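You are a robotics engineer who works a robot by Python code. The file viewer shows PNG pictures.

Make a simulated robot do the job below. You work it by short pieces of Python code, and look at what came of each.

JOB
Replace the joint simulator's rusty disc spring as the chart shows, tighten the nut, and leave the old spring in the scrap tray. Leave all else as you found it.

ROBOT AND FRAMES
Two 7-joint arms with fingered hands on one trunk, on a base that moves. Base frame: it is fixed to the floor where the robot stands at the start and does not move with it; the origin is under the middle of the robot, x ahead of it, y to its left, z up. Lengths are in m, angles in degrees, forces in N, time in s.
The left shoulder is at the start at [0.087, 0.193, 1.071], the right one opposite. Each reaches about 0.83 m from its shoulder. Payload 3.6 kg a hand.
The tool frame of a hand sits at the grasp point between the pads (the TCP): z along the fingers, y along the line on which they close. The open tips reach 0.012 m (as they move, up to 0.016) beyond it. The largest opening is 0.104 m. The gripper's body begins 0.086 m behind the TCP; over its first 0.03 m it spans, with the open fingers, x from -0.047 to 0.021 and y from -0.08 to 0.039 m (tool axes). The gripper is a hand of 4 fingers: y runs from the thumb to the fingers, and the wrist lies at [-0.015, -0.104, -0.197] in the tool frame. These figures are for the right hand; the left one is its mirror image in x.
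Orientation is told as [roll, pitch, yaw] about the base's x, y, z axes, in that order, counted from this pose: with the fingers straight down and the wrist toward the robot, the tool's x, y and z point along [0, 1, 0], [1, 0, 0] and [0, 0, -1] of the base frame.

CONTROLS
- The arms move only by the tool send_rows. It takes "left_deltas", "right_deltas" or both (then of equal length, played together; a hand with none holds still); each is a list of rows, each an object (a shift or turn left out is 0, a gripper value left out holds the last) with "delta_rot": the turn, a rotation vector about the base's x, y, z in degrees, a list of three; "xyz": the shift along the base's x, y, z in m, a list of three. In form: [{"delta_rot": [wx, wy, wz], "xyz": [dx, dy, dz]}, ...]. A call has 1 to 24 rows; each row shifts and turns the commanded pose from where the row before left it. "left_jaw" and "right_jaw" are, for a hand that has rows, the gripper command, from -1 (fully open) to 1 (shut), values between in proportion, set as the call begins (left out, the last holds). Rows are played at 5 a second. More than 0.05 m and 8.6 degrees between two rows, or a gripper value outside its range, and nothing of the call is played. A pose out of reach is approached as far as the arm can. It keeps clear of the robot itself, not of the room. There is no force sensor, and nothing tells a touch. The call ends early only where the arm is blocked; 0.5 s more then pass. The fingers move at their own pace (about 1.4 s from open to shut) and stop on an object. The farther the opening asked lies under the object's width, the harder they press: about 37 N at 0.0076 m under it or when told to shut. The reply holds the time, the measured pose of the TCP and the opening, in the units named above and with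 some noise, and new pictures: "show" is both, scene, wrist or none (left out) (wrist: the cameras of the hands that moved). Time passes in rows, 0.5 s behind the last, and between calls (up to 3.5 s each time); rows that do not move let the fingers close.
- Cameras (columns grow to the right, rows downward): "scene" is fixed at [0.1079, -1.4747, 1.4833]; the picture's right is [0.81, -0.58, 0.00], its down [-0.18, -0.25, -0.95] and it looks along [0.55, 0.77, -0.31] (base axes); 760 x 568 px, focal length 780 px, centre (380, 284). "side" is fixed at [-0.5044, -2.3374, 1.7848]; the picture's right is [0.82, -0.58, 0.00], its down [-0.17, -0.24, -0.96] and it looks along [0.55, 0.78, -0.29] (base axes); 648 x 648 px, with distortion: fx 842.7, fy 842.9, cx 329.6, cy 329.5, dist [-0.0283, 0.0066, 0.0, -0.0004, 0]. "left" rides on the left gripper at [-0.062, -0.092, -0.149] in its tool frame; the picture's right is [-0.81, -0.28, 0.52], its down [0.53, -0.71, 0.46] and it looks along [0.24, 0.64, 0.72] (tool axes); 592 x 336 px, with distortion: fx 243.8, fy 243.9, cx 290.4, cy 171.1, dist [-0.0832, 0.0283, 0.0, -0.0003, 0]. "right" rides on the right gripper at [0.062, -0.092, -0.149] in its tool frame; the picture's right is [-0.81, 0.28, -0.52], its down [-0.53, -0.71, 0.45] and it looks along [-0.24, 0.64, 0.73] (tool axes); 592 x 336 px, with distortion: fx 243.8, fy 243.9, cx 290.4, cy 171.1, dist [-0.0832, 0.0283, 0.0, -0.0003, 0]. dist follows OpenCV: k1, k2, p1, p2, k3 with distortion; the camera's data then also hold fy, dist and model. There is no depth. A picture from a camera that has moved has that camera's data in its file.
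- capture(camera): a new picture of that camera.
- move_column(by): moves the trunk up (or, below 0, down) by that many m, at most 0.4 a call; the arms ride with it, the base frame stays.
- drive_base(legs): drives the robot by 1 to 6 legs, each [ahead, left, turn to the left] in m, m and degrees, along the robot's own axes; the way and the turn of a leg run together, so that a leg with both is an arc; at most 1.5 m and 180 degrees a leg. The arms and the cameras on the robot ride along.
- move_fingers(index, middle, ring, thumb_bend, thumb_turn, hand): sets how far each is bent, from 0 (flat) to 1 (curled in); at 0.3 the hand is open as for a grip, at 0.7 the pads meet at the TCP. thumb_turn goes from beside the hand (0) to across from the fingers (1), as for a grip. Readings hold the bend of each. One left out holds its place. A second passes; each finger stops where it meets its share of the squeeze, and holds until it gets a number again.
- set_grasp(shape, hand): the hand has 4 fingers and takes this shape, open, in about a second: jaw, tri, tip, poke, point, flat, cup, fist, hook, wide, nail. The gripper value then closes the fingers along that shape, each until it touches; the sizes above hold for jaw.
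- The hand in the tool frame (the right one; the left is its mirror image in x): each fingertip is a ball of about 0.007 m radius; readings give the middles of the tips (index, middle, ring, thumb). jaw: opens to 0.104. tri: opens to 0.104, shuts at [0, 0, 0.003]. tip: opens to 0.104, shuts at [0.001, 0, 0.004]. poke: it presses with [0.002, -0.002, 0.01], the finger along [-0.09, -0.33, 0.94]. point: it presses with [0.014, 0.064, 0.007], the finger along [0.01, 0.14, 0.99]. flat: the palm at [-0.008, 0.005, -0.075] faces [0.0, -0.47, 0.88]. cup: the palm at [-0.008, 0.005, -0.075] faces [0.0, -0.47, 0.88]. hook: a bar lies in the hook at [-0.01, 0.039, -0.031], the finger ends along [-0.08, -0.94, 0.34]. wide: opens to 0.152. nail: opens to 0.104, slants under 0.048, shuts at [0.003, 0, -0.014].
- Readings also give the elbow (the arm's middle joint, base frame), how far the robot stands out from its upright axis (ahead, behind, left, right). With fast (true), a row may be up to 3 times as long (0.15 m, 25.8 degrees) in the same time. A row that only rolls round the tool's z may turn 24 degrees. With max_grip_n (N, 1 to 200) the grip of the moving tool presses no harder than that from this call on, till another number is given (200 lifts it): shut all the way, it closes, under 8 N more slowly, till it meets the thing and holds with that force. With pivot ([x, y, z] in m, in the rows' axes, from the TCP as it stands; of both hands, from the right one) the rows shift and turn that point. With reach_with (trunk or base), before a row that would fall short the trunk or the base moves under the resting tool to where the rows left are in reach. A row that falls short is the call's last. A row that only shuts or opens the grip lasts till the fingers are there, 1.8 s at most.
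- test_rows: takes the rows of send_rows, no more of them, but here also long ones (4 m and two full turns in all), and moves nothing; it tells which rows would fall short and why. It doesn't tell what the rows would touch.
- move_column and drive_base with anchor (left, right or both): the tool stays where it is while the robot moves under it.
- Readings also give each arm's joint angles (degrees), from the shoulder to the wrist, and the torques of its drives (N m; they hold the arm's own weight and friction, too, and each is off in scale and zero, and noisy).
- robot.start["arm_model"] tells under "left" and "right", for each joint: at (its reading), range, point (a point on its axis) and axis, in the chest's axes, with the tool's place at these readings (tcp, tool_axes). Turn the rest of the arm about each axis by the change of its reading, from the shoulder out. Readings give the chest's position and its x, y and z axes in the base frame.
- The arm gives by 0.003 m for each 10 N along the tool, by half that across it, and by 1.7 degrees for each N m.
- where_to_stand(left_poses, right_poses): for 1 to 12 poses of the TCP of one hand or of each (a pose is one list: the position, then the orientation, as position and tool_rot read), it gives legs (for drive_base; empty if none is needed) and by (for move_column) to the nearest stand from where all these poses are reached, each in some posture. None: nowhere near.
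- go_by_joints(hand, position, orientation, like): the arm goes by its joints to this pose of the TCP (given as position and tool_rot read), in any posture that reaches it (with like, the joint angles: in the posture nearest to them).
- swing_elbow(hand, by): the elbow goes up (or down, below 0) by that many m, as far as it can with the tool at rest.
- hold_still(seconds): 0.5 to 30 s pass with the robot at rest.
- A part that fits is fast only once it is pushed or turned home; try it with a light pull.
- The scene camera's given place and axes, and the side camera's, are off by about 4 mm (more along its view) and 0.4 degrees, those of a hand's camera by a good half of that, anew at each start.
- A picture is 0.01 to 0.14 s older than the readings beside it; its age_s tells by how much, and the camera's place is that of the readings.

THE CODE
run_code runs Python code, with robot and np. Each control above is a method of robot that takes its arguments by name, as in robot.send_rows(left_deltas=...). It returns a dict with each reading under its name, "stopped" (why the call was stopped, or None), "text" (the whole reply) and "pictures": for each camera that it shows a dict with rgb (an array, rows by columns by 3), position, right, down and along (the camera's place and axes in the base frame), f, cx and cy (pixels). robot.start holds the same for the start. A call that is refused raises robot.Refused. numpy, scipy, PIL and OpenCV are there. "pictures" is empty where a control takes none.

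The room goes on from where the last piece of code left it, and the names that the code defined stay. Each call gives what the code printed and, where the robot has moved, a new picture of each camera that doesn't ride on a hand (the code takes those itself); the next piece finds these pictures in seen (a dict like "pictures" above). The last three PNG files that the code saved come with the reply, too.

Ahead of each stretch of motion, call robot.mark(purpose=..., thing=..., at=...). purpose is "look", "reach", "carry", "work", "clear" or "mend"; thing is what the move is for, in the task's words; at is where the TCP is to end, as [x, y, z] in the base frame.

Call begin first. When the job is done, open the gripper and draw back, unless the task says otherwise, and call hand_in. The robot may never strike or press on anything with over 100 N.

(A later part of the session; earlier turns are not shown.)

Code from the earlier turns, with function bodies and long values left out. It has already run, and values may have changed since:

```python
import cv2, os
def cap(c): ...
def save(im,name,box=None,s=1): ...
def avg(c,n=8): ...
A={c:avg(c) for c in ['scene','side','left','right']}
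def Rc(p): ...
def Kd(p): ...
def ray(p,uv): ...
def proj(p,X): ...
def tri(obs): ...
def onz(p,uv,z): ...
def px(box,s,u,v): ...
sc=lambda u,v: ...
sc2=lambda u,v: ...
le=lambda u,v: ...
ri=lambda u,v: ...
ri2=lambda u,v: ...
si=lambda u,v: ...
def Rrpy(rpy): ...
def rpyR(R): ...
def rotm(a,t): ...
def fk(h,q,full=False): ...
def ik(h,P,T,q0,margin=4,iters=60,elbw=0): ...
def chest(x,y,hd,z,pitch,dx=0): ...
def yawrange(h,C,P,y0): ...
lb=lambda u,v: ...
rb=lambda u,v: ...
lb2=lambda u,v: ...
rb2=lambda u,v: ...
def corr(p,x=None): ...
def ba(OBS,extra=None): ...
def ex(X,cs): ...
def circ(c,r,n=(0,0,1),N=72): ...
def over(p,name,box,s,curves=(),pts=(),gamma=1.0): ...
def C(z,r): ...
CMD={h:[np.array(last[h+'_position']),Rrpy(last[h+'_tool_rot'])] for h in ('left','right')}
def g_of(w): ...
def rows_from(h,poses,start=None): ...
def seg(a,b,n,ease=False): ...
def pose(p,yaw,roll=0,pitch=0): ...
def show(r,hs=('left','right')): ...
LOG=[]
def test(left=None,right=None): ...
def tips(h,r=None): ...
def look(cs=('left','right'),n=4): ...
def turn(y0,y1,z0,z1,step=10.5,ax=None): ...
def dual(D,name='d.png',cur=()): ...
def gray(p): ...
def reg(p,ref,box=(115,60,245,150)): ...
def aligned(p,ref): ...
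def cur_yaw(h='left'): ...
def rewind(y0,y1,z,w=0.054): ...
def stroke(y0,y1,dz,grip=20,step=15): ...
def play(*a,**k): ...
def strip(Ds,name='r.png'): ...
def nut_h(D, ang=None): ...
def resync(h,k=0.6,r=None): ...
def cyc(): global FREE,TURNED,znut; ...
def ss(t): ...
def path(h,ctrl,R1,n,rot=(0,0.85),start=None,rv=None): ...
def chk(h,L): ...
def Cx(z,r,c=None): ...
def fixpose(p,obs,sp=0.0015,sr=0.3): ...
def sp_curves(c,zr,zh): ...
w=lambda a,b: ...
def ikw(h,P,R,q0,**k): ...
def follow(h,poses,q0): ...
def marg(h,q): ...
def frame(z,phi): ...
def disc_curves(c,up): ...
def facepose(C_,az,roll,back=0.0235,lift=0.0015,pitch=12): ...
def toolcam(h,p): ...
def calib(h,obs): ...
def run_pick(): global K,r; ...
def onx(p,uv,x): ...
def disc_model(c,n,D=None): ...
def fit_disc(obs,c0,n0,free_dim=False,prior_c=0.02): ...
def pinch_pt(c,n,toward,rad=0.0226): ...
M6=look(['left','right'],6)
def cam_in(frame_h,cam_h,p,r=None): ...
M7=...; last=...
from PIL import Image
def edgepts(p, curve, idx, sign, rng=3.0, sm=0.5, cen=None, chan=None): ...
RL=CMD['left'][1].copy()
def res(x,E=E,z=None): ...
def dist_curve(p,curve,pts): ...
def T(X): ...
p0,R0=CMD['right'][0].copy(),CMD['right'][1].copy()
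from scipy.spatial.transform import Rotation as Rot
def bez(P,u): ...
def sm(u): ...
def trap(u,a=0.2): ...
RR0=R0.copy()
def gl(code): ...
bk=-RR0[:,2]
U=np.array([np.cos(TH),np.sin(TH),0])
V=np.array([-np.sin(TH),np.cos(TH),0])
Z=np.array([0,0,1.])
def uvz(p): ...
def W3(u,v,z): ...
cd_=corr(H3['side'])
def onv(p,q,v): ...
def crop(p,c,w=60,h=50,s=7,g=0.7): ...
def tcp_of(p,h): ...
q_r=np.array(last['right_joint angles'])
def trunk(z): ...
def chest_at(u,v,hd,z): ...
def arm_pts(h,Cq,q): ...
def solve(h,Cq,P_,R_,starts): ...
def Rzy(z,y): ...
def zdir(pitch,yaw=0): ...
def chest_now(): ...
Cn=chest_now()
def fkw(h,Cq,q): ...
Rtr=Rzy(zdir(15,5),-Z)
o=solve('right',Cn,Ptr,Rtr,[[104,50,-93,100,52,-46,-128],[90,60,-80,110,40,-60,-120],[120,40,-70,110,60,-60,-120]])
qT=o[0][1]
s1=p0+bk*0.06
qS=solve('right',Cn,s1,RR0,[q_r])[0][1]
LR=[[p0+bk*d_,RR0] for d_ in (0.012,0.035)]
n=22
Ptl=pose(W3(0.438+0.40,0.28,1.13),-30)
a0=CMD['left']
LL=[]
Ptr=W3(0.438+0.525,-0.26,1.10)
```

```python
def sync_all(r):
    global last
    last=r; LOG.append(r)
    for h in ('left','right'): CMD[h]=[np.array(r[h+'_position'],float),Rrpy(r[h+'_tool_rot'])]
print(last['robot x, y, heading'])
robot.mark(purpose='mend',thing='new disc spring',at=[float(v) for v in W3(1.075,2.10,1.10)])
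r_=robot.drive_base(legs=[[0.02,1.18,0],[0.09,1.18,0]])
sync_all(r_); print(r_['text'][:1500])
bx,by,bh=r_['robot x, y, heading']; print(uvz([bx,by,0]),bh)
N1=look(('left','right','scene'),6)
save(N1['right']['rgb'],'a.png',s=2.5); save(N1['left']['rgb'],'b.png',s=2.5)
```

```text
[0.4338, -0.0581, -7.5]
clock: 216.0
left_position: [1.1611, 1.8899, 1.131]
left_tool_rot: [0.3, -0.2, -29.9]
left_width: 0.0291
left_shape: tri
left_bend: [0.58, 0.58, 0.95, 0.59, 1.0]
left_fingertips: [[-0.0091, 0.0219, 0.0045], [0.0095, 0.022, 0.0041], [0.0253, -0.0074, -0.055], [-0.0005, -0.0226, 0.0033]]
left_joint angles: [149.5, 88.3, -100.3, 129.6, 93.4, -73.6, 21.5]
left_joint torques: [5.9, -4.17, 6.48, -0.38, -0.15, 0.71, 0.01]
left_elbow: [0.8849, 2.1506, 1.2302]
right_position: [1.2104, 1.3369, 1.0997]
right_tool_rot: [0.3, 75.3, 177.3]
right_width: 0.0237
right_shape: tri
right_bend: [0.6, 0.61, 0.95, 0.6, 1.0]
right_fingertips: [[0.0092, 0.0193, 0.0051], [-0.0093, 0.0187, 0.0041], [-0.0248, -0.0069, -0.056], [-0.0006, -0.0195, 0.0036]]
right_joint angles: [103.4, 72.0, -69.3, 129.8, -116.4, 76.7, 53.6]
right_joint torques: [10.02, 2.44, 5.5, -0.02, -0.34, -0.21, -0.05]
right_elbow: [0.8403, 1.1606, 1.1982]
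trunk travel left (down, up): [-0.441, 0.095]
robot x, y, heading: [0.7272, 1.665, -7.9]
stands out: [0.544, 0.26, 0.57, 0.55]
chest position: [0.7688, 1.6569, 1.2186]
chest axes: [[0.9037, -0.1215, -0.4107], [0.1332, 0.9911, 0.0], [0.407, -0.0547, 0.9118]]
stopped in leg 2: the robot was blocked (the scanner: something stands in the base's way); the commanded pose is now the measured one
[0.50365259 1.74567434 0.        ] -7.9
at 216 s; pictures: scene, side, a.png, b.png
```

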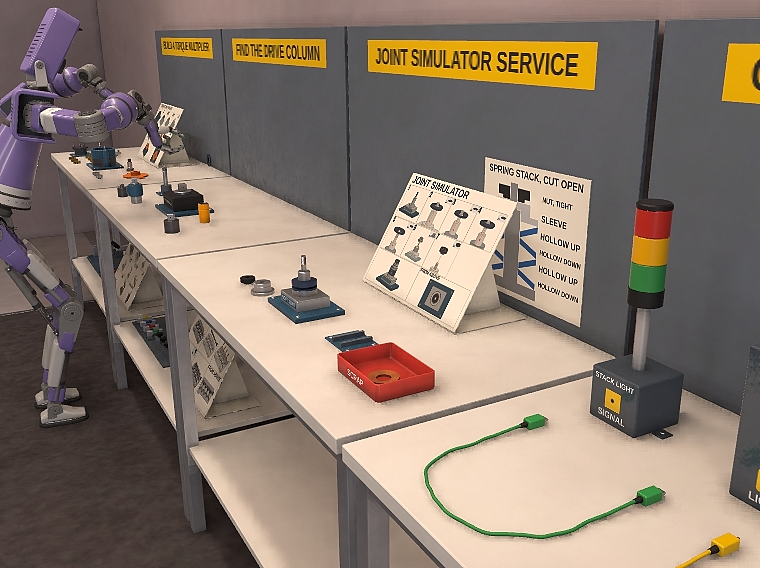

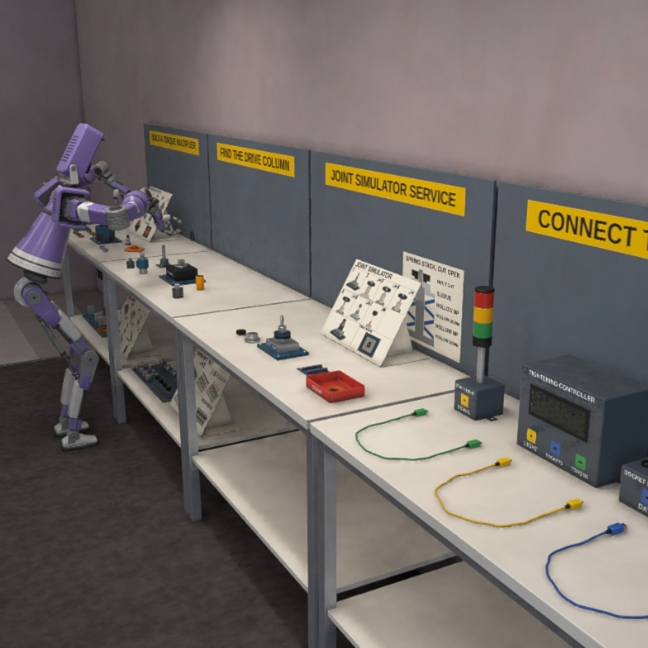

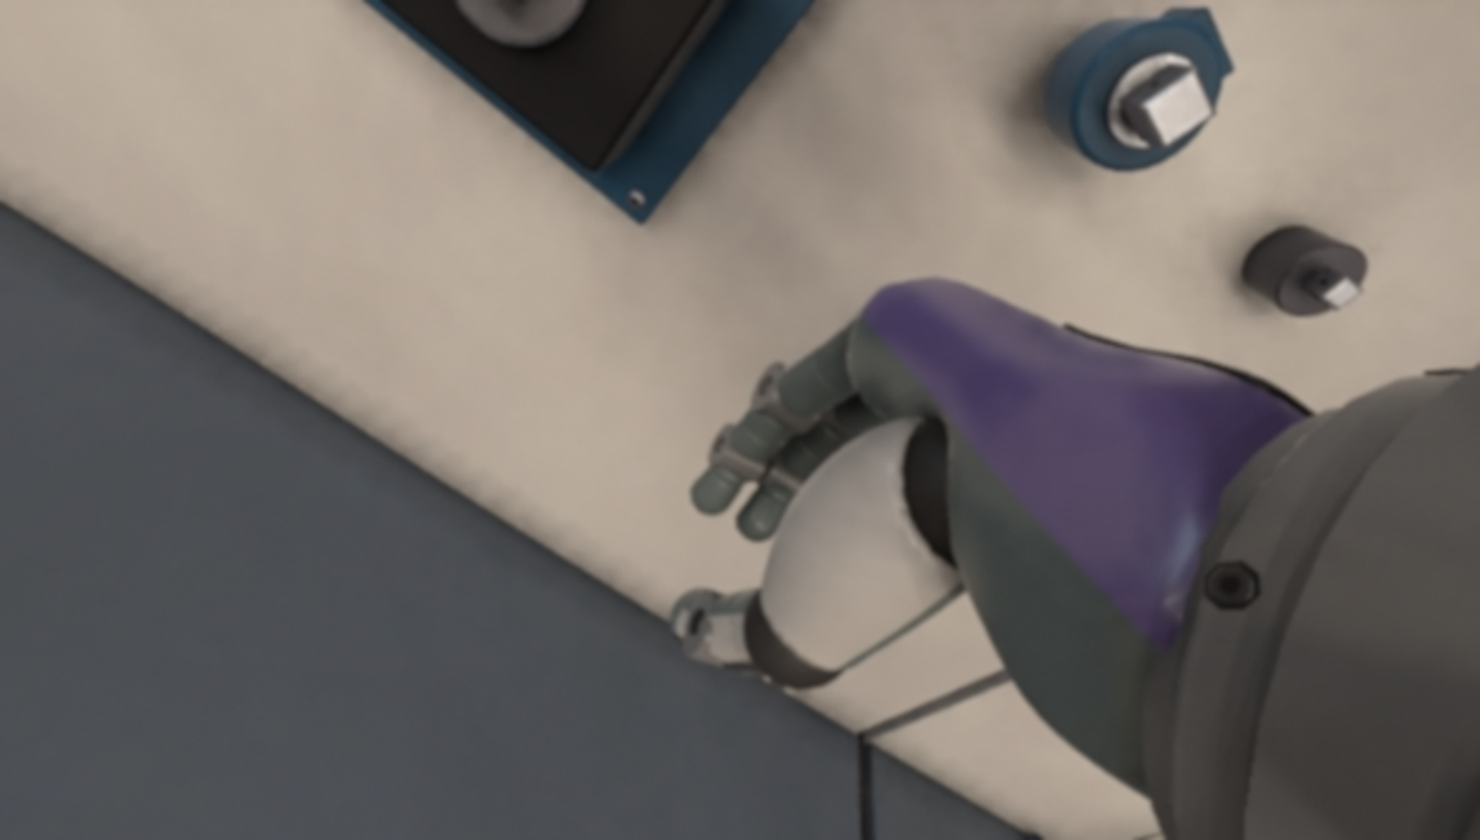

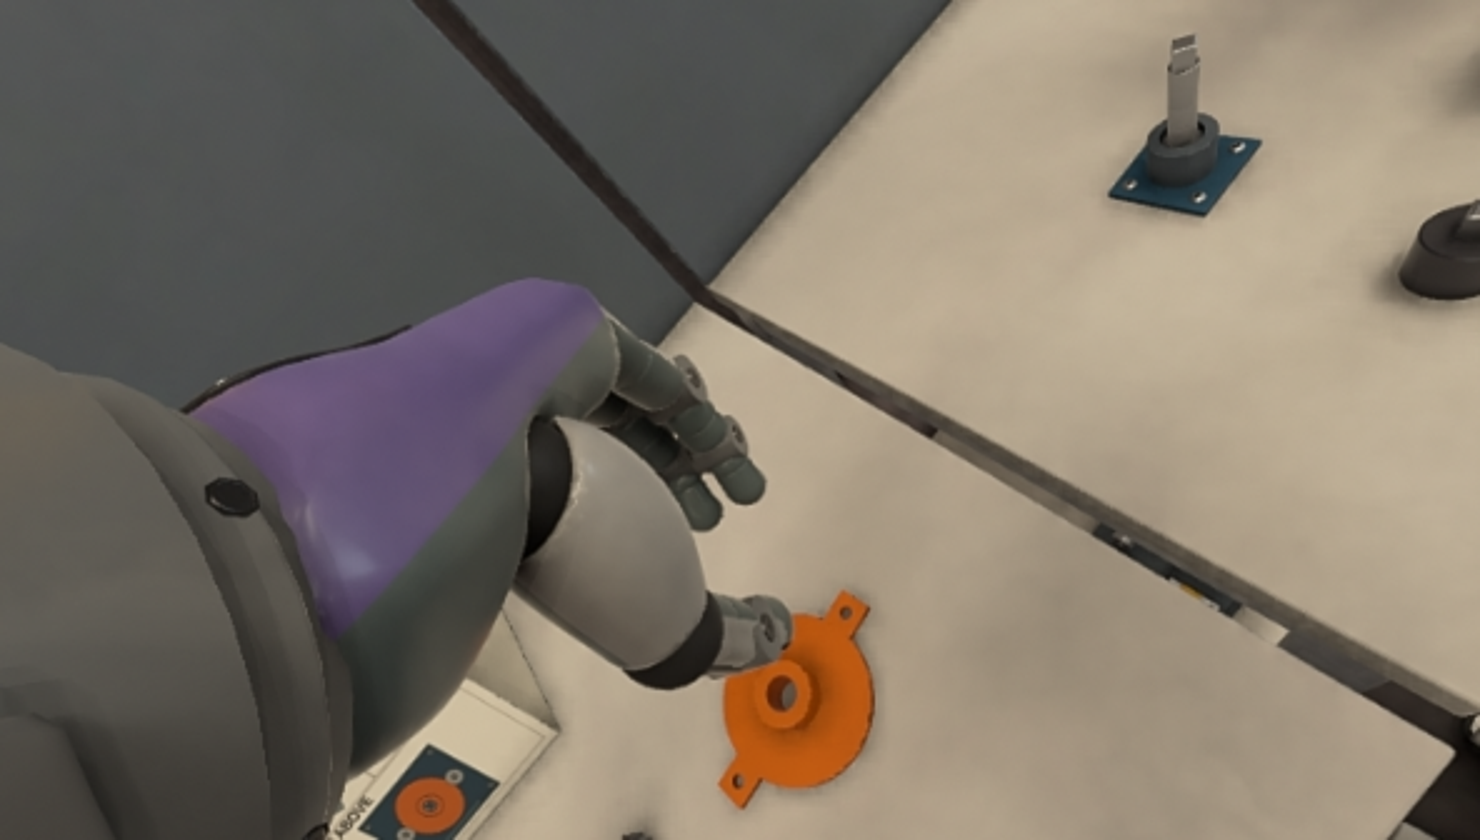

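```python
cl=corr(N1['left']); cr=corr(N1['right'])
for nm,q in dict(chart_corner=(557,737),stand_foot=(500,600),seam_back3=(697,305),seam_back2=(708,286),seam_front3=(1455,750),orange=(797,700),sun=(635,838)).items():
    print(nm,np.round(uvz(onz(cl,(q[0]/2.5-.3,q[1]/2.5-.3),0.88)),3))
for nm,q in dict(seam_back=(862,736),disc=(1033,835),panel=(10,207),panel2=(400,455)).items():
    print('R',nm,np.round(uvz(onz(cr,(q[0]/2.5-.3,q[1]/2.5-.3),0.88)),3))
q_r=np.array(last['right_joint angles'])
Pd=W3(1.342,2.2,0.93); Ra=Rzy(zdir(8),-Z)
for zc in (1.12,1.217):
  for ub,hd in ((0.49,0),(0.49,20),(0.49,35),(0.49,50)):
    for dv in (0.0,0.12,0.24):
        Cq=chest_at(ub,2.2+dv,hd,zc); o=solve('right',Cq,Pd,Ra,[q_r,[100,50,-80,60,-116,50,53]])
        if o:
            pts=arm_pts('right',Cq,o[0][1]); print(zc,ub,hd,dv,round(o[0][0]),np.round(o[0][1]),'elb',np.round(uvz(pts[3]),2),'wr',np.round(uvz(pts[5]),2),len(o))
        else: print(zc,ub,hd,dv,None)
```

```text
chart_corner [1.099 2.279 0.88 ]
stand_foot [1.266 2.271 0.88 ]
seam_back3 [1.329 1.908 0.88 ]
seam_back2 [1.337 1.884 0.88 ]
seam_front3 [0.73  1.903 0.88 ]
orange [0.965 2.104 0.88 ]
sun [0.988 2.258 0.88 ]
R seam_back [1.341 1.903 0.88 ]
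R disc [1.339 2.216 0.88 ]
R panel [1.347 1.054 0.88 ]
R panel2 [1.346 1.361 0.88 ]
1.12 0.49 0 0.0 None
1.12 0.49 0 0.12 18 [ 115.    1.  -81.   20. -119.   45.   27.] elb [0.88 2.15 1.08] wr [1.16 2.21 1.06] 2
1.12 0.49 0 0.24 27 [ 114.   17.  -80.   29. -112.   44.   17.] elb [0.87 2.18 1.08] wr [1.16 2.22 1.06] 2
1.12 0.49 20 0.0 31 [ 114.   28.  -84.   55. -133.   59.   57.] elb [0.94 2.03 1.07] wr [1.16 2.21 1.06] 2
1.12 0.49 20 0.12 35 [ 112.   46.  -83.   66. -129.   55.   51.] elb [0.92 2.05 1.08] wr [1.16 2.21 1.06] 2
1.12 0.49 20 0.24 44 [ 110.   58.  -80.   65. -120.   48.   36.] elb [0.89 2.11 1.08] wr [1.16 2.22 1.06] 2
1.12 0.49 35 0.0 29 [ 111.   56.  -83.   74. -135.   62.   64.] elb [0.96 2.   1.08] wr [1.16 2.21 1.06] 2
1.12 0.49 35 0.12 35 [ 108.   72.  -81.   79. -129.   55.   55.] elb [0.93 2.04 1.08] wr [1.16 2.21 1.06] 2
1.12 0.49 35 0.24 47 [ 104.   83.  -79.   75. -117.   45.   39.] elb [0.89 2.11 1.1 ] wr [1.16 2.22 1.06] 2
1.12 0.49 50 0.0 31 [ 106.   81.  -81.   85. -133.   61.   67.] elb [0.97 2.   1.09] wr [1.16 2.21 1.06] 2
1.12 0.49 50 0.12 39 [  96.   96.  -76.   86. -125.   48.   59.] elb [0.93 2.05 1.12] wr [1.16 2.21 1.06] 2
1.12 0.49 50 0.24 41 [  95.  106.  -83.   78. -107.   34.   39.] elb [0.89 2.14 1.14] wr [1.16 2.22 1.06] 2
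1.217 0.49 0 0.0 None
1.217 0.49 0 0.12 None
1.217 0.49 0 0.24 None
1.217 0.49 20 0.0 28 [  99.   17.  -87.   30. -131.   43.   53.] elb [0.91 2.08 1.13] wr [1.16 2.21 1.06] 2
1.217 0.49 20 0.12 34 [  98.   37.  -86.   49. -130.   41.   51.] elb [0.91 2.09 1.13] wr [1.16 2.21 1.06] 2
1.217 0.49 20 0.24 46 [  95.   49.  -83.   48. -118.   34.   34.] elb [0.89 2.15 1.14] wr [1.16 2.22 1.06] 2
1.217 0.49 35 0.0 26 [  97.   48.  -87.   60. -138.   50.   69.] elb [0.95 2.03 1.14] wr [1.16 2.21 1.06] 2
1.217 0.49 35 0.12 30 [  93.   64.  -86.   67. -134.   42.   62.] elb [0.93 2.07 1.15] wr [1.16 2.21 1.06] 2
1.217 0.49 35 0.24 44 [  89.   74.  -85.   63. -120.   31.   46.] elb [0.9  2.14 1.16] wr [1.16 2.22 1.06] 2
1.217 0.49 50 0.0 25 [  91.   72.  -87.   74. -139.   49.   77.] elb [0.97 2.02 1.16] wr [1.16 2.21 1.06] 2
1.217 0.49 50 0.12 30 [  86.   87.  -88.   76. -134.   36.   72.] elb [0.94 2.08 1.19] wr [1.16 2.21 1.06] 2
1.217 0.49 50 0.24 49 [  81.   95.  -93.   69. -115.   19.   55.] elb [0.92 2.16 1.21] wr [1.16 2.22 1.06] 2
at 216 s; pictures: none, as the robot has not moved
```

```python
for q in ((0,301),(70,291),(0,367)): print('floor',np.round(uvz(onz(cd_,q,0.0)),2))
robot.mark(purpose='mend',thing='new disc spring',at=[float(v) for v in W3(1.07,2.28,1.10)])
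r_=robot.drive_base(legs=[[-0.035,0.05,0],[0.0,0.28,0],[0.058,0.205,25]])
sync_all(r_); print(r_['stopped'],r_['clock'],r_['text'][-200:])
bx,by,bh=r_['robot x, y, heading']; print(uvz([bx,by,0]),bh, uvz(r_['right_position']))
N2=look(('left','right','scene'),6)
save(N2['right']['rgb'],'a.png',s=2.5); save(N2['left']['rgb'],'b.png',s=2.5)
```

```text
floor [0.53 4.86 0.  ]
floor [1.12 4.93 0.  ]
floor [0.31 3.11 0.  ]
None 221.9 ing: [0.7766, 2.2058, 17.2]
stands out: [0.544, 0.26, 0.569, 0.551]
chest position: [0.8171, 2.2175, 1.2188]
chest axes: [[0.871, 0.2696, -0.4107], [-0.2953, 0.9554, 0.0007], [0.3926, 0.1206, 0.9118]]
[0.4820414  2.28829572 0.        ] 17.2 [1.06690416 2.27098755 1.0998    ]
at 222 s; pictures: scene, side, a.png, b.png
```

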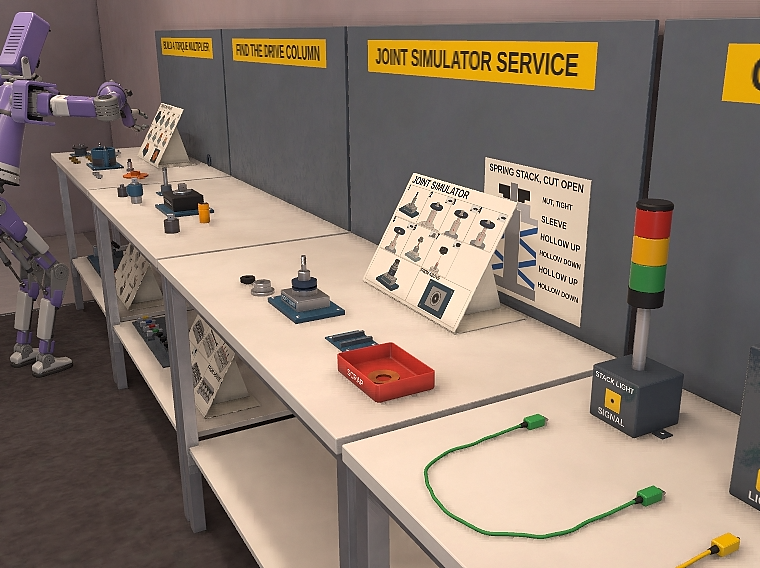

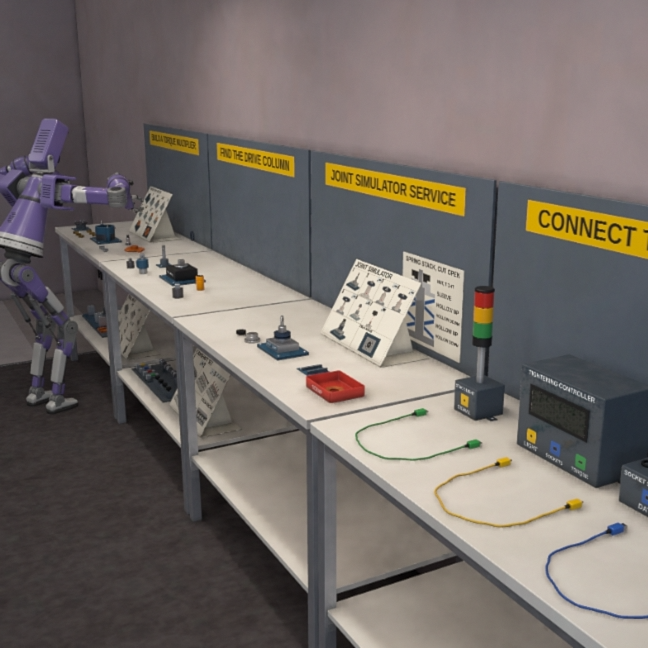

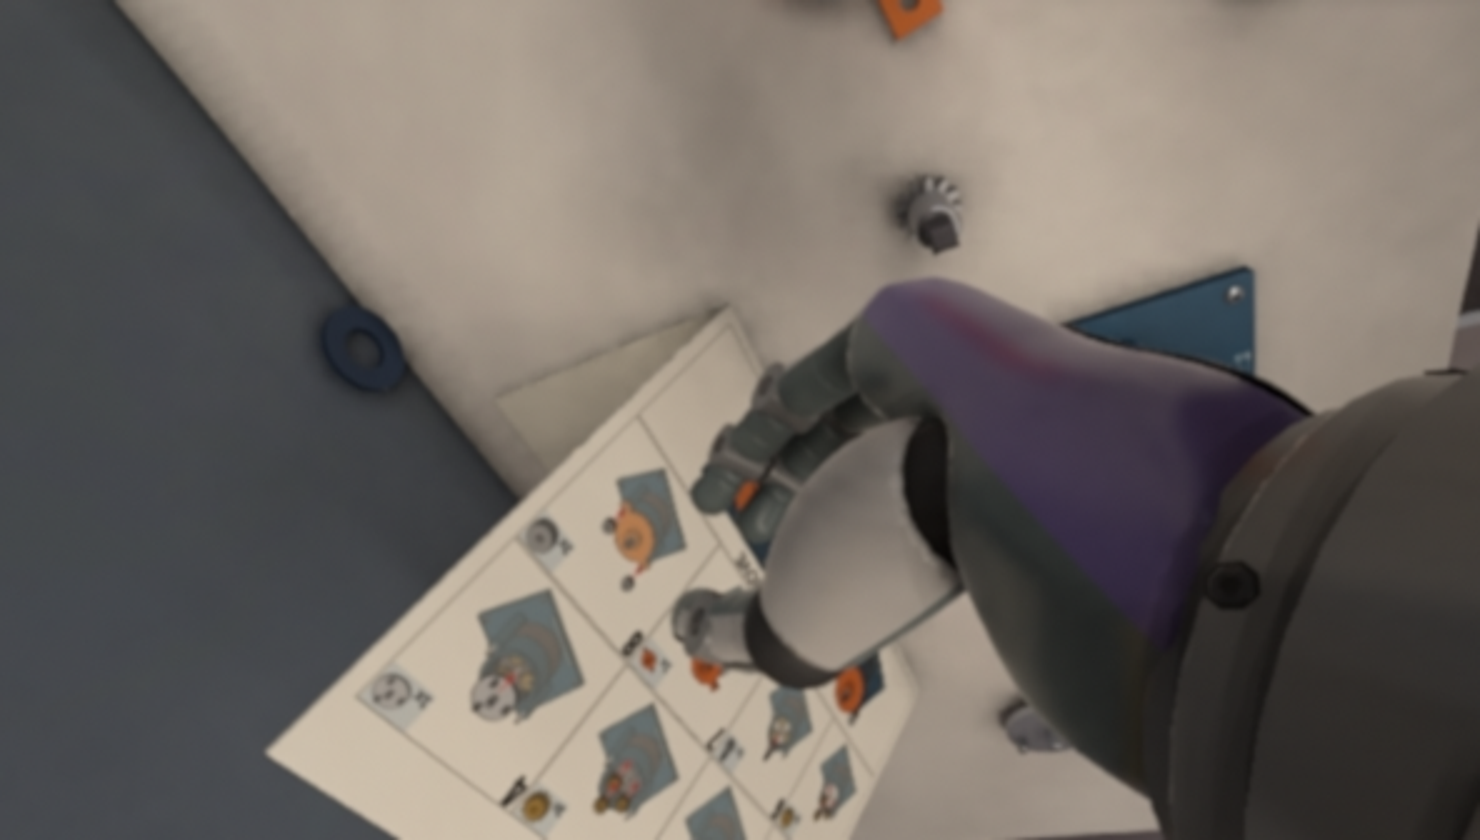

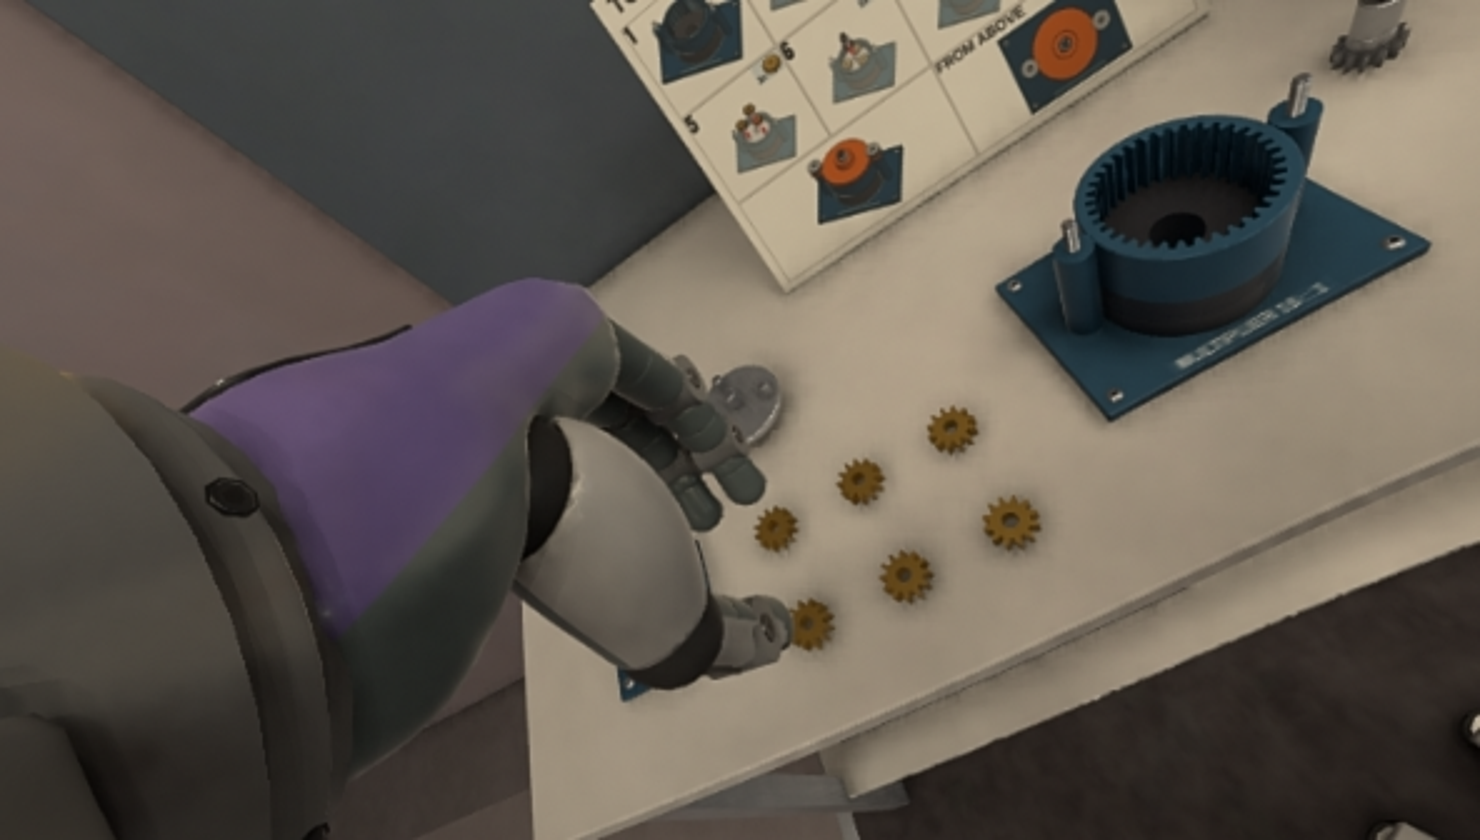

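```python
N2['right']=look(('right',),16)['right']
cr=corr(N2['right'])
def o25(x,y): return (x/2.5-.3,y/2.5-.3)
for nm,q in dict(chart_corner=(727,306),stand_foot=(495,398),panel=(118,3),panel2=(300,228),panel3=(440,408),panel4=(510,492),sun=(930,205)).items():
    print(nm,np.round(uvz(onz(cr,o25(*q),0.88)),4))
print('chart top corner',np.round(onv(cr,o25(265,752),2.279),3))
def onu(p,q,u):
    r_=ray(p,q); 
    if isinstance(r_,tuple): o,d=r_
    else: o,d=np.array(p['position']),r_
    d=np.asarray(d).ravel(); t=(u-o@U)/(d@U); return uvz(o+t*d)
print('disc',onu(cr,o25(364,349),1.335), 'cam',uvz(cr['position']))
over(N2['right'],'a.png',(115,110,175,170),16,gamma=0.55)
```

```text
chart_corner [1.1006 2.2795 0.88  ]
stand_foot [1.2905 2.2793 0.88  ]
panel [1.3367 1.9852 0.88  ]
panel2 [1.337  2.1208 0.88  ]
panel3 [1.3394 2.2703 0.88  ]
panel4 [1.338 2.359 0.88 ]
sun [0.9713 2.2672 0.88  ]
chart top corner [1.252 2.279 1.146]
disc [1.335      2.20351851 0.90492586] cam [0.99153308 2.15844842 1.2267787 ]
at 222 s; pictures: a.png
```

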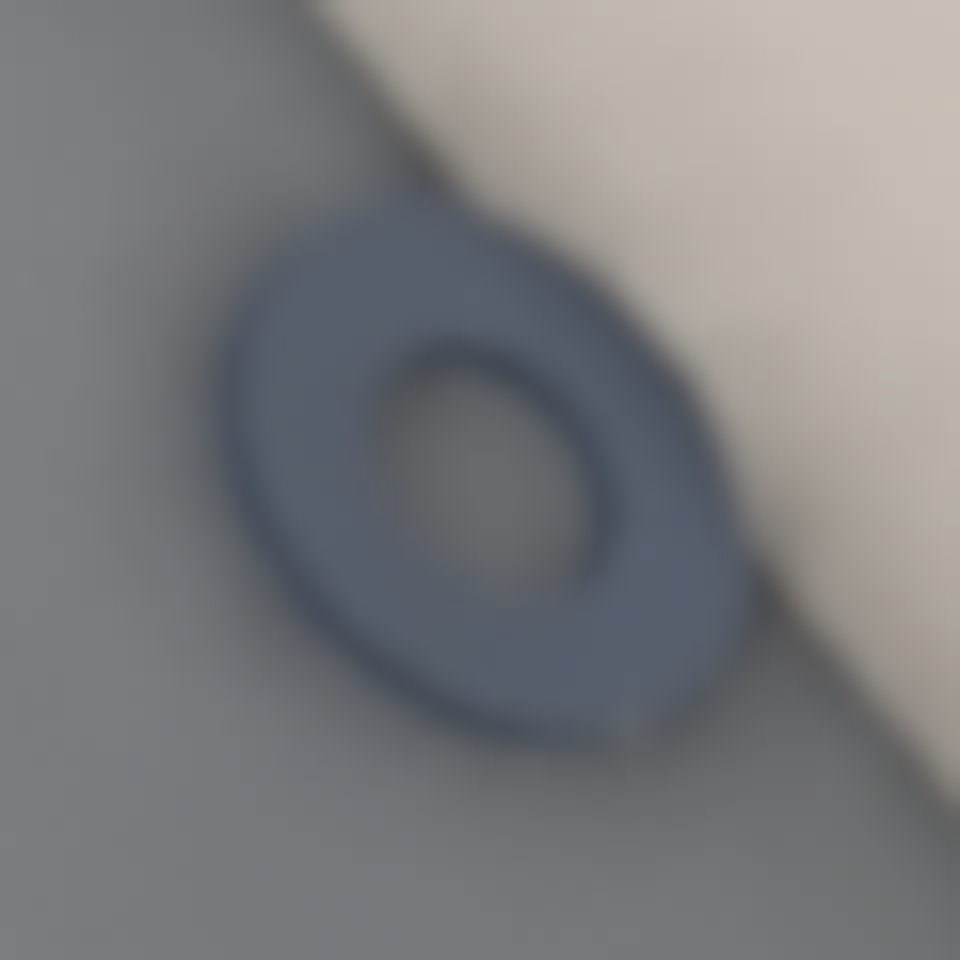

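```python
for i in (43,44,45,46,47,48,53,54): print(i,LOG[i]['left_width'],LOG[i]['left_fingertips'],LOG[i]['left_bend'],LOG[i]['left_position'])
def rect_view(p,x0,yr,zr,s=4000):
    ys=np.arange(yr[0],yr[1],1/s); zs=np.arange(zr[0],zr[1],1/s)
    YY,ZZ=np.meshgrid(ys,zs); Xs=np.c_[np.full(YY.size,x0),YY.ravel(),ZZ.ravel()]
    uv=proj(p,Xs); im=cv2.remap(np.clip(p['rgb'],0,255).astype(np.uint8),uv[:,0].reshape(YY.shape).astype(np.float32),uv[:,1].reshape(YY.shape).astype(np.float32),cv2.INTER_CUBIC)
    im=(255*(im/255.)**0.7).astype(np.uint8)
    for y in np.arange(np.ceil(yr[0]*100),yr[1]*100):
        c=int((y/100-yr[0])*s); im[::4,c]=(255,255,0) if y else (255,0,0)
    for z in np.arange(np.ceil(zr[0]*100),zr[1]*100):
        c=int((z/100-zr[0])*s); im[c,::4]=(255,255,0) if z else (255,0,0)
    return im
p7=cam_in('left','right',M7['right'],LOG[54]); print(p7['position'])
a_=rect_view(p7,-0.004,(-0.08,0.09),(-0.14,0.02),5000)
p6=cam_in('left','right',M6['right'],LOG[53]); print(p6['position'])
b_=rect_view(p6,-0.004,(-0.08,0.09),(-0.14,0.02),5000)
Image.fromarray(np.hstack([a_,b_])).save('a.png')
```

```text
43 0.0253 [[-0.0019, 0.019, -0.0147], [0.0091, -0.0045, -0.048], [0.0246, -0.0063, -0.0567], [-0.0026, -0.0201, -0.0145]] [0.72, 0.94, 0.95, 0.5, 1.0] [1.0505, 0.0225, 0.9149]
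44 0.0261 [[-0.0019, 0.0203, -0.0131], [0.0089, -0.0045, -0.0472], [0.0247, -0.0071, -0.0546], [-0.0025, -0.0204, -0.0155]] [0.71, 0.93, 0.95, 0.5, 1.0] [1.0499, 0.027, 0.8785]
45 0.0266 [[-0.0033, 0.0202, -0.0146], [0.0089, -0.0045, -0.0472], [0.0247, -0.0071, -0.0546], [-0.0025, -0.0204, -0.0155]] [0.71, 0.93, 0.95, 0.5, 1.0] [1.0503, 0.0262, 0.876]
46 0.0144 [[-0.0033, 0.0146, -0.0137], [0.0089, -0.0045, -0.0472], [0.0247, -0.0071, -0.0546], [-0.0026, -0.0125, -0.0152]] [0.73, 0.93, 0.95, 0.5, 1.0] [1.0496, 0.0272, 0.8735]
47 0.0117 [[-0.0032, 0.013, -0.0145], [0.0095, -0.0027, -0.0573], [0.0255, -0.0054, -0.0632], [-0.0017, -0.012, -0.0168]] [0.74, 1.0, 1.0, 0.5, 1.0] [1.0503, 0.0283, 0.8915]
48 0.0117 [[-0.0032, 0.013, -0.0145], [0.0095, -0.0027, -0.0573], [0.0255, -0.0054, -0.0632], [-0.0017, -0.012, -0.0168]] [0.74, 1.0, 1.0, 0.5, 1.0] [0.9955, -0.1132, 0.9772]
53 0.0257 [[-0.0017, 0.0198, -0.0146], [0.0091, -0.0038, -0.0476], [0.0244, -0.0075, -0.0565], [-0.0034, -0.0205, -0.015]] [0.71, 0.93, 0.95, 0.5, 1.0] [0.9949, -0.1107, 1.0178]
54 0.0257 [[-0.0017, 0.0198, -0.0146], [0.0091, -0.0038, -0.0476], [0.0244, -0.0075, -0.0565], [-0.0034, -0.0205, -0.015]] [0.71, 0.93, 0.95, 0.5, 1.0] [0.9473, -0.002, 1.1355]
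[-0.18336088 -0.06530963  0.1286483 ]
[-0.19449822  0.08661156 -0.02481729]
at 222 s; pictures: a.png
```

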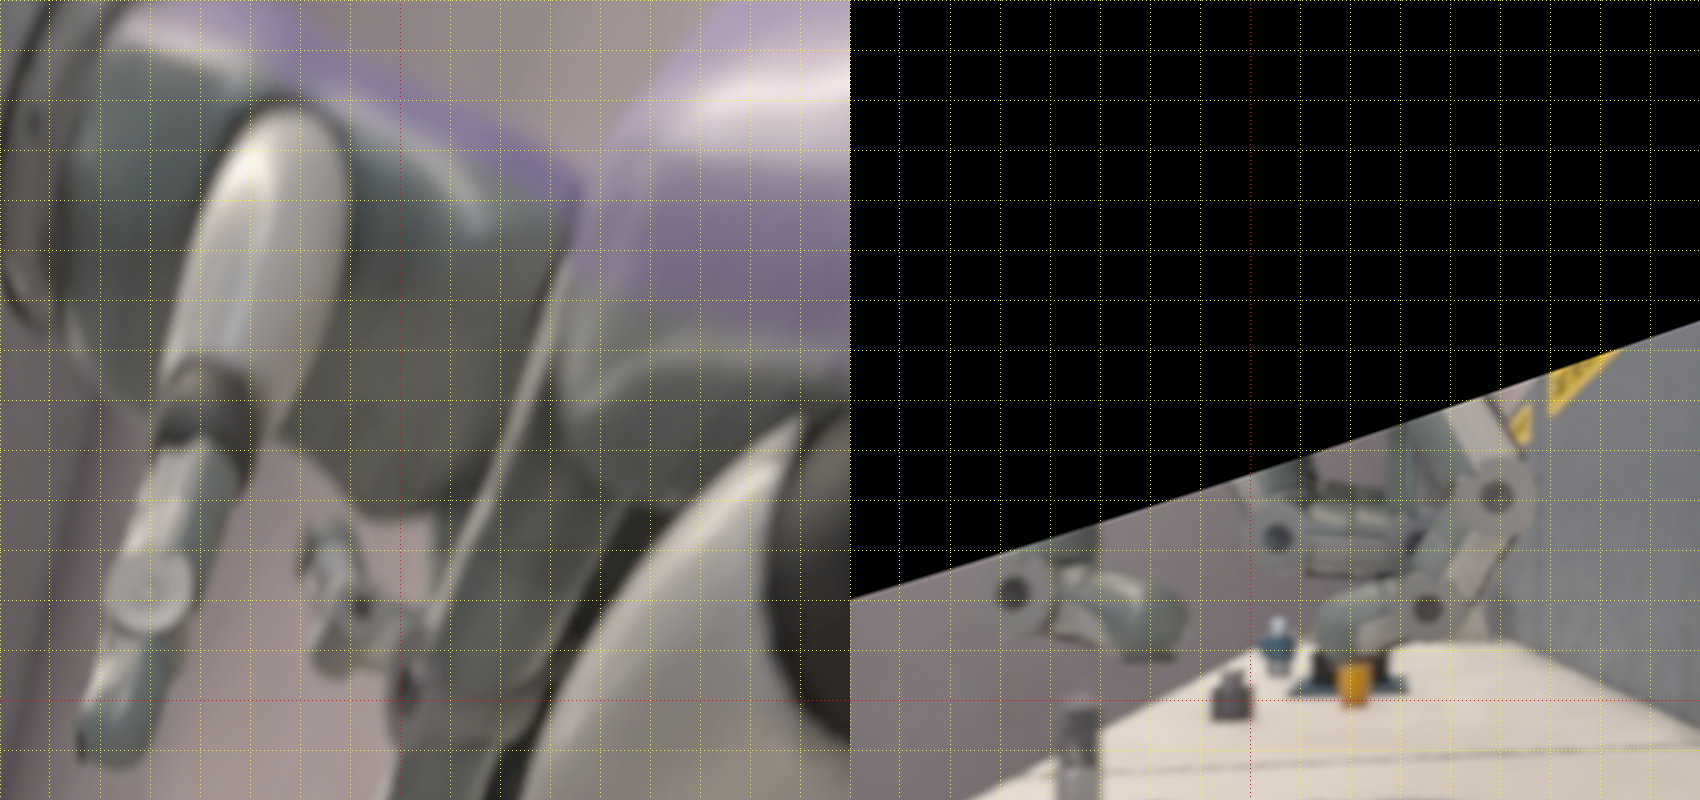

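```python
def Rpanel(phi,tau):
    ph,ta=np.radians([phi,tau]); y=-np.cos(ph)*Z+np.sin(ph)*V; x0=np.cross(y,U); return Rzy(np.cos(ta)*U+np.sin(ta)*x0,y)
RP=Rpanel(65,8); UP=1.338
DC=W3(UP-0.003,2.2035,0.9087)
def tcp_for(DC,R_,depth_u):
    # ring's middle between the tips; nails (tool z=-0.0075) at depth_u
    y0=R_[:,1]; mid=DC-0.0214*y0; mid=mid+(depth_u-mid@U)*U
    return mid-R_@np.array([0.0025,0,-0.0075])
PG=tcp_for(DC,RP,UP); PRE=PG-0.05*U+0.008*Z
print(uvz(PG),uvz(PRE))
HANDPTS={'pip':([0.002,0.049,-0.041],0.012),'mcp':([0.008,0.028,-0.08],0.016),'ringmcp':([-0.032,0.028,-0.08],0.016),'thumbip':([0.002,-0.047,-0.021],0.011),'palm':([-0.012,-0.03,-0.11],0.04),'cam':([0.062,-0.092,-0.149],0.028),'wrist':([-0.015,-0.104,-0.197],0.055),'tip':([0.002,0.02,-0.015],0.008)}
def chart_d(p):
    u,v,z=uvz(p)
    # solid wedge: v>2.279, behind the sloped face, below the top
    nx=np.array([-(1.146-0.88),1.252-1.1]); nx/=np.linalg.norm(nx)
    d1=max(0,(np.array([u-1.1,z-0.88])@nx)); d2=max(0,2.279-v); d3=max(0,z-1.146)
    return np.sqrt(d1**2+d2**2+d3**2)
def clear(L,h='right'):
    o={}
    for k,(c,r) in HANDPTS.items():
        ps=[p+R_@c for p,R_ in L]
        o[k]=(round(min(chart_d(p) for p in ps)-r,3),round(min(p[2] for p in ps)-0.88-r,3),round(UP-max(p@U for p in ps)-r,3))
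    return o
def gpath(h,ctrl,R1,n,start=None,rot=(0,1.0),ease=sm):
    s=start if start is not None else CMD[h]; rv=Rot.from_matrix(R1@s[1].T).as_rotvec(); out=[]
    for i in range(1,n+1):
        u=i/n; w=trap((u-rot[0])/(rot[1]-rot[0]),0.2)
        out.append([bez([s[0]]+list(ctrl),ease(u)),Rot.from_rotvec(rv*w).as_matrix()@s[1]])
    return out
LR=gpath('right',[W3(1.10,2.15,1.06),W3(1.2,2.17,0.95),PRE],RP,14,rot=(0,0.9))
chk('right',LR); print(clear(LR+[[PG,RP]]))
Cn=chest_now(); q=np.array(last['right_joint angles'])
for p_,R_ in LR+[[PG,RP]]:
    o=solve('right',Cn,p_,R_,[q]); 
    if o: q=o[0][1]; pts=arm_pts('right',Cn,q); print(round(o[0][0]),np.round(q),np.round(uvz(pts[3]),2),np.round(uvz(pts[5]),2))
    else: print(None)
test(right=LR+seg([PRE,RP],[PG+0.004*U,RP],3));
```

```text
[1.34577494 2.18471015 0.91904175] [1.29577494 2.18471015 0.92704175]
max step 0.0352 7.7 14
{'pip': (0.036, 0.01, 0.021), 'mcp': (0.052, 0.014, 0.057), 'ringmcp': (0.035, 0.05, 0.051), 'thumbip': (0.125, 0.049, 0.002), 'palm': (0.07, 0.036, 0.059), 'cam': (0.167, 0.013, 0.12), 'wrist': (0.116, 0.066, 0.13), 'tip': (0.068, 0.023, -0.001)}
14 [ 103.   73.  -69.  130. -116.   75.   54.] [0.84 1.92 1.2 ] [0.92 2.2  1.25]
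14 [ 101.   77.  -69.  130. -117.   70.   56.] [0.83 1.91 1.2 ] [0.92 2.18 1.24]
14 [  98.   81.  -69.  130. -118.   62.   60.] [0.81 1.89 1.2 ] [0.93 2.16 1.22]
16 [  94.   85.  -71.  128. -120.   52.   65.] [0.8  1.88 1.2 ] [0.93 2.13 1.2 ]
20 [  91.   87.  -73.  124. -122.   43.   70.] [0.79 1.87 1.2 ] [0.95 2.11 1.18]
25 [  88.   87.  -75.  119. -126.   34.   76.] [0.79 1.87 1.2 ] [0.96 2.1  1.15]
31 [  85.   84.  -76.  113. -131.   26.   85.] [0.8  1.88 1.19] [0.98 2.09 1.12]
27 [  82.   80.  -76.  105. -137.   20.   95.] [0.81 1.89 1.17] [1.01 2.09 1.09]
20 [  78.   75.  -74.   97. -144.   15.  106.] [0.82 1.91 1.15] [1.03 2.09 1.06]
14 [  73.   70.  -68.   89. -150.   12.  115.] [0.83 1.93 1.13] [1.05 2.09 1.04]
12 [  71.   64.  -64.   82. -152.    9.  119.] [0.84 1.94 1.11] [1.07 2.1  1.02]
13 [  72.   61.  -64.   76. -151.    7.  119.] [0.85 1.96 1.1 ] [1.09 2.11 1.01]
16 [  76.   59.  -68.   71. -148.    5.  119.] [0.86 1.97 1.1 ] [1.1  2.11 1.01]
16 [  77.   58.  -70.   70. -148.    4.  119.] [0.86 1.97 1.11] [1.1  2.11 1.01]
25 [  95.   48. -101.   46. -139.  -11.  127.] [0.9  2.04 1.13] [1.15 2.11 1.  ]
every row is in reach
right fingertips at the last pose, as now bent (base frame): [[1.629, 2.003, 0.903], [1.631, 2.011, 0.919], [1.573, 2.005, 0.952], [1.624, 1.972, 0.927]]
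at 222 s; pictures: scene, side
```

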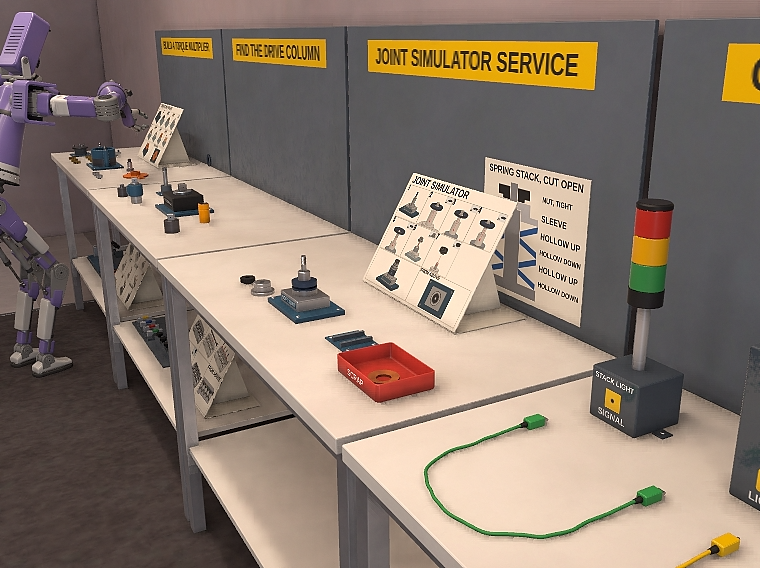

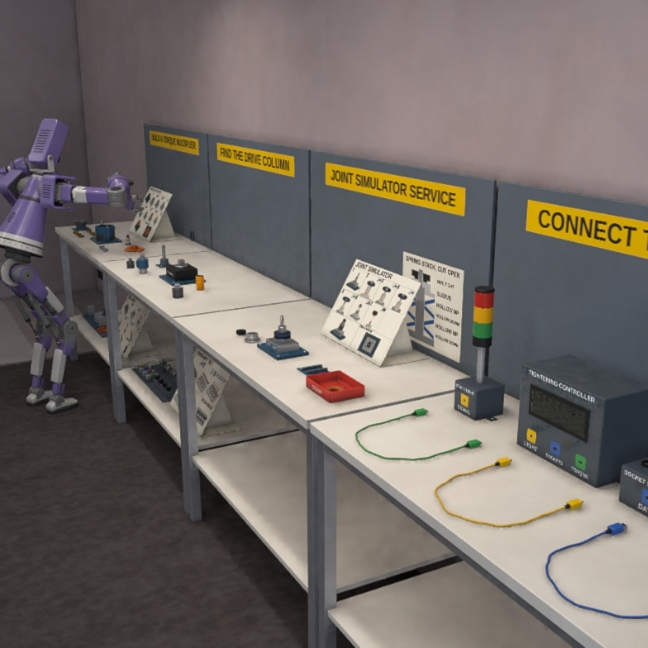

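```python
robot.mark(purpose='mend',thing='new disc spring',at=[float(v) for v in PRE])
r_=robot.set_grasp(shape='nail',hand='right'); print(r_['right_width'],r_['right_position'])
play(right=LR,rj=g_of(0.026),max_grip_n=5)
print(uvz(last['right_position']),last['robot x, y, heading'],last['chest position'])
N3=look(('right',),16); N3.update(look(('scene','side'),8))
save(N3['right']['rgb'],'a.png',s=2.5)
cr=corr(N3['right'])
mm=disc_model(DC+0.0*U,-U)
uv=proj(cr,DC[None])[0]; bx=(int(uv[0])-65,int(uv[1])-55,int(uv[0])+65,int(uv[1])+55); print(bx)
over(N3['right'],'b.png',bx,9,gamma=0.55)
save(N3['scene']['rgb'],'c.png',box=(130,100,250,190),s=10)
```

```text
0.1038 [1.3536, 2.1143, 1.0989]
t 226.0 stopped None
right [1.569, 2.0006, 0.9271] [-81.8, 25.2, 82.7] w 0.0268 | err mm [-0.9  3.7  0.1] deg [-0.2  0.2  0.1]
   tips [[0.002, 0.0203, -0.0145], [-0.0085, -0.0033, -0.0465], [-0.0252, -0.0071, -0.0544], [0.0017, -0.0205, -0.015]] bend [0.71, 0.93, 0.95, 0.5, 1.0]
   q [76.1, 57.9, -68.4, 69.9, -139.1, 4.5, 109.0] tau [13.93, 7.44, 5.98, 2.06, 0.13, -0.63, -0.14] elb [1.1135, 1.8497, 1.1044]
[1.29444629 2.18828019 0.9271    ] [0.7766, 2.2062, 17.2] [0.8176, 2.2195, 1.2192]
(203, 153, 333, 263)
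at 226 s; pictures: scene, side, a.png, b.png, c.png
```

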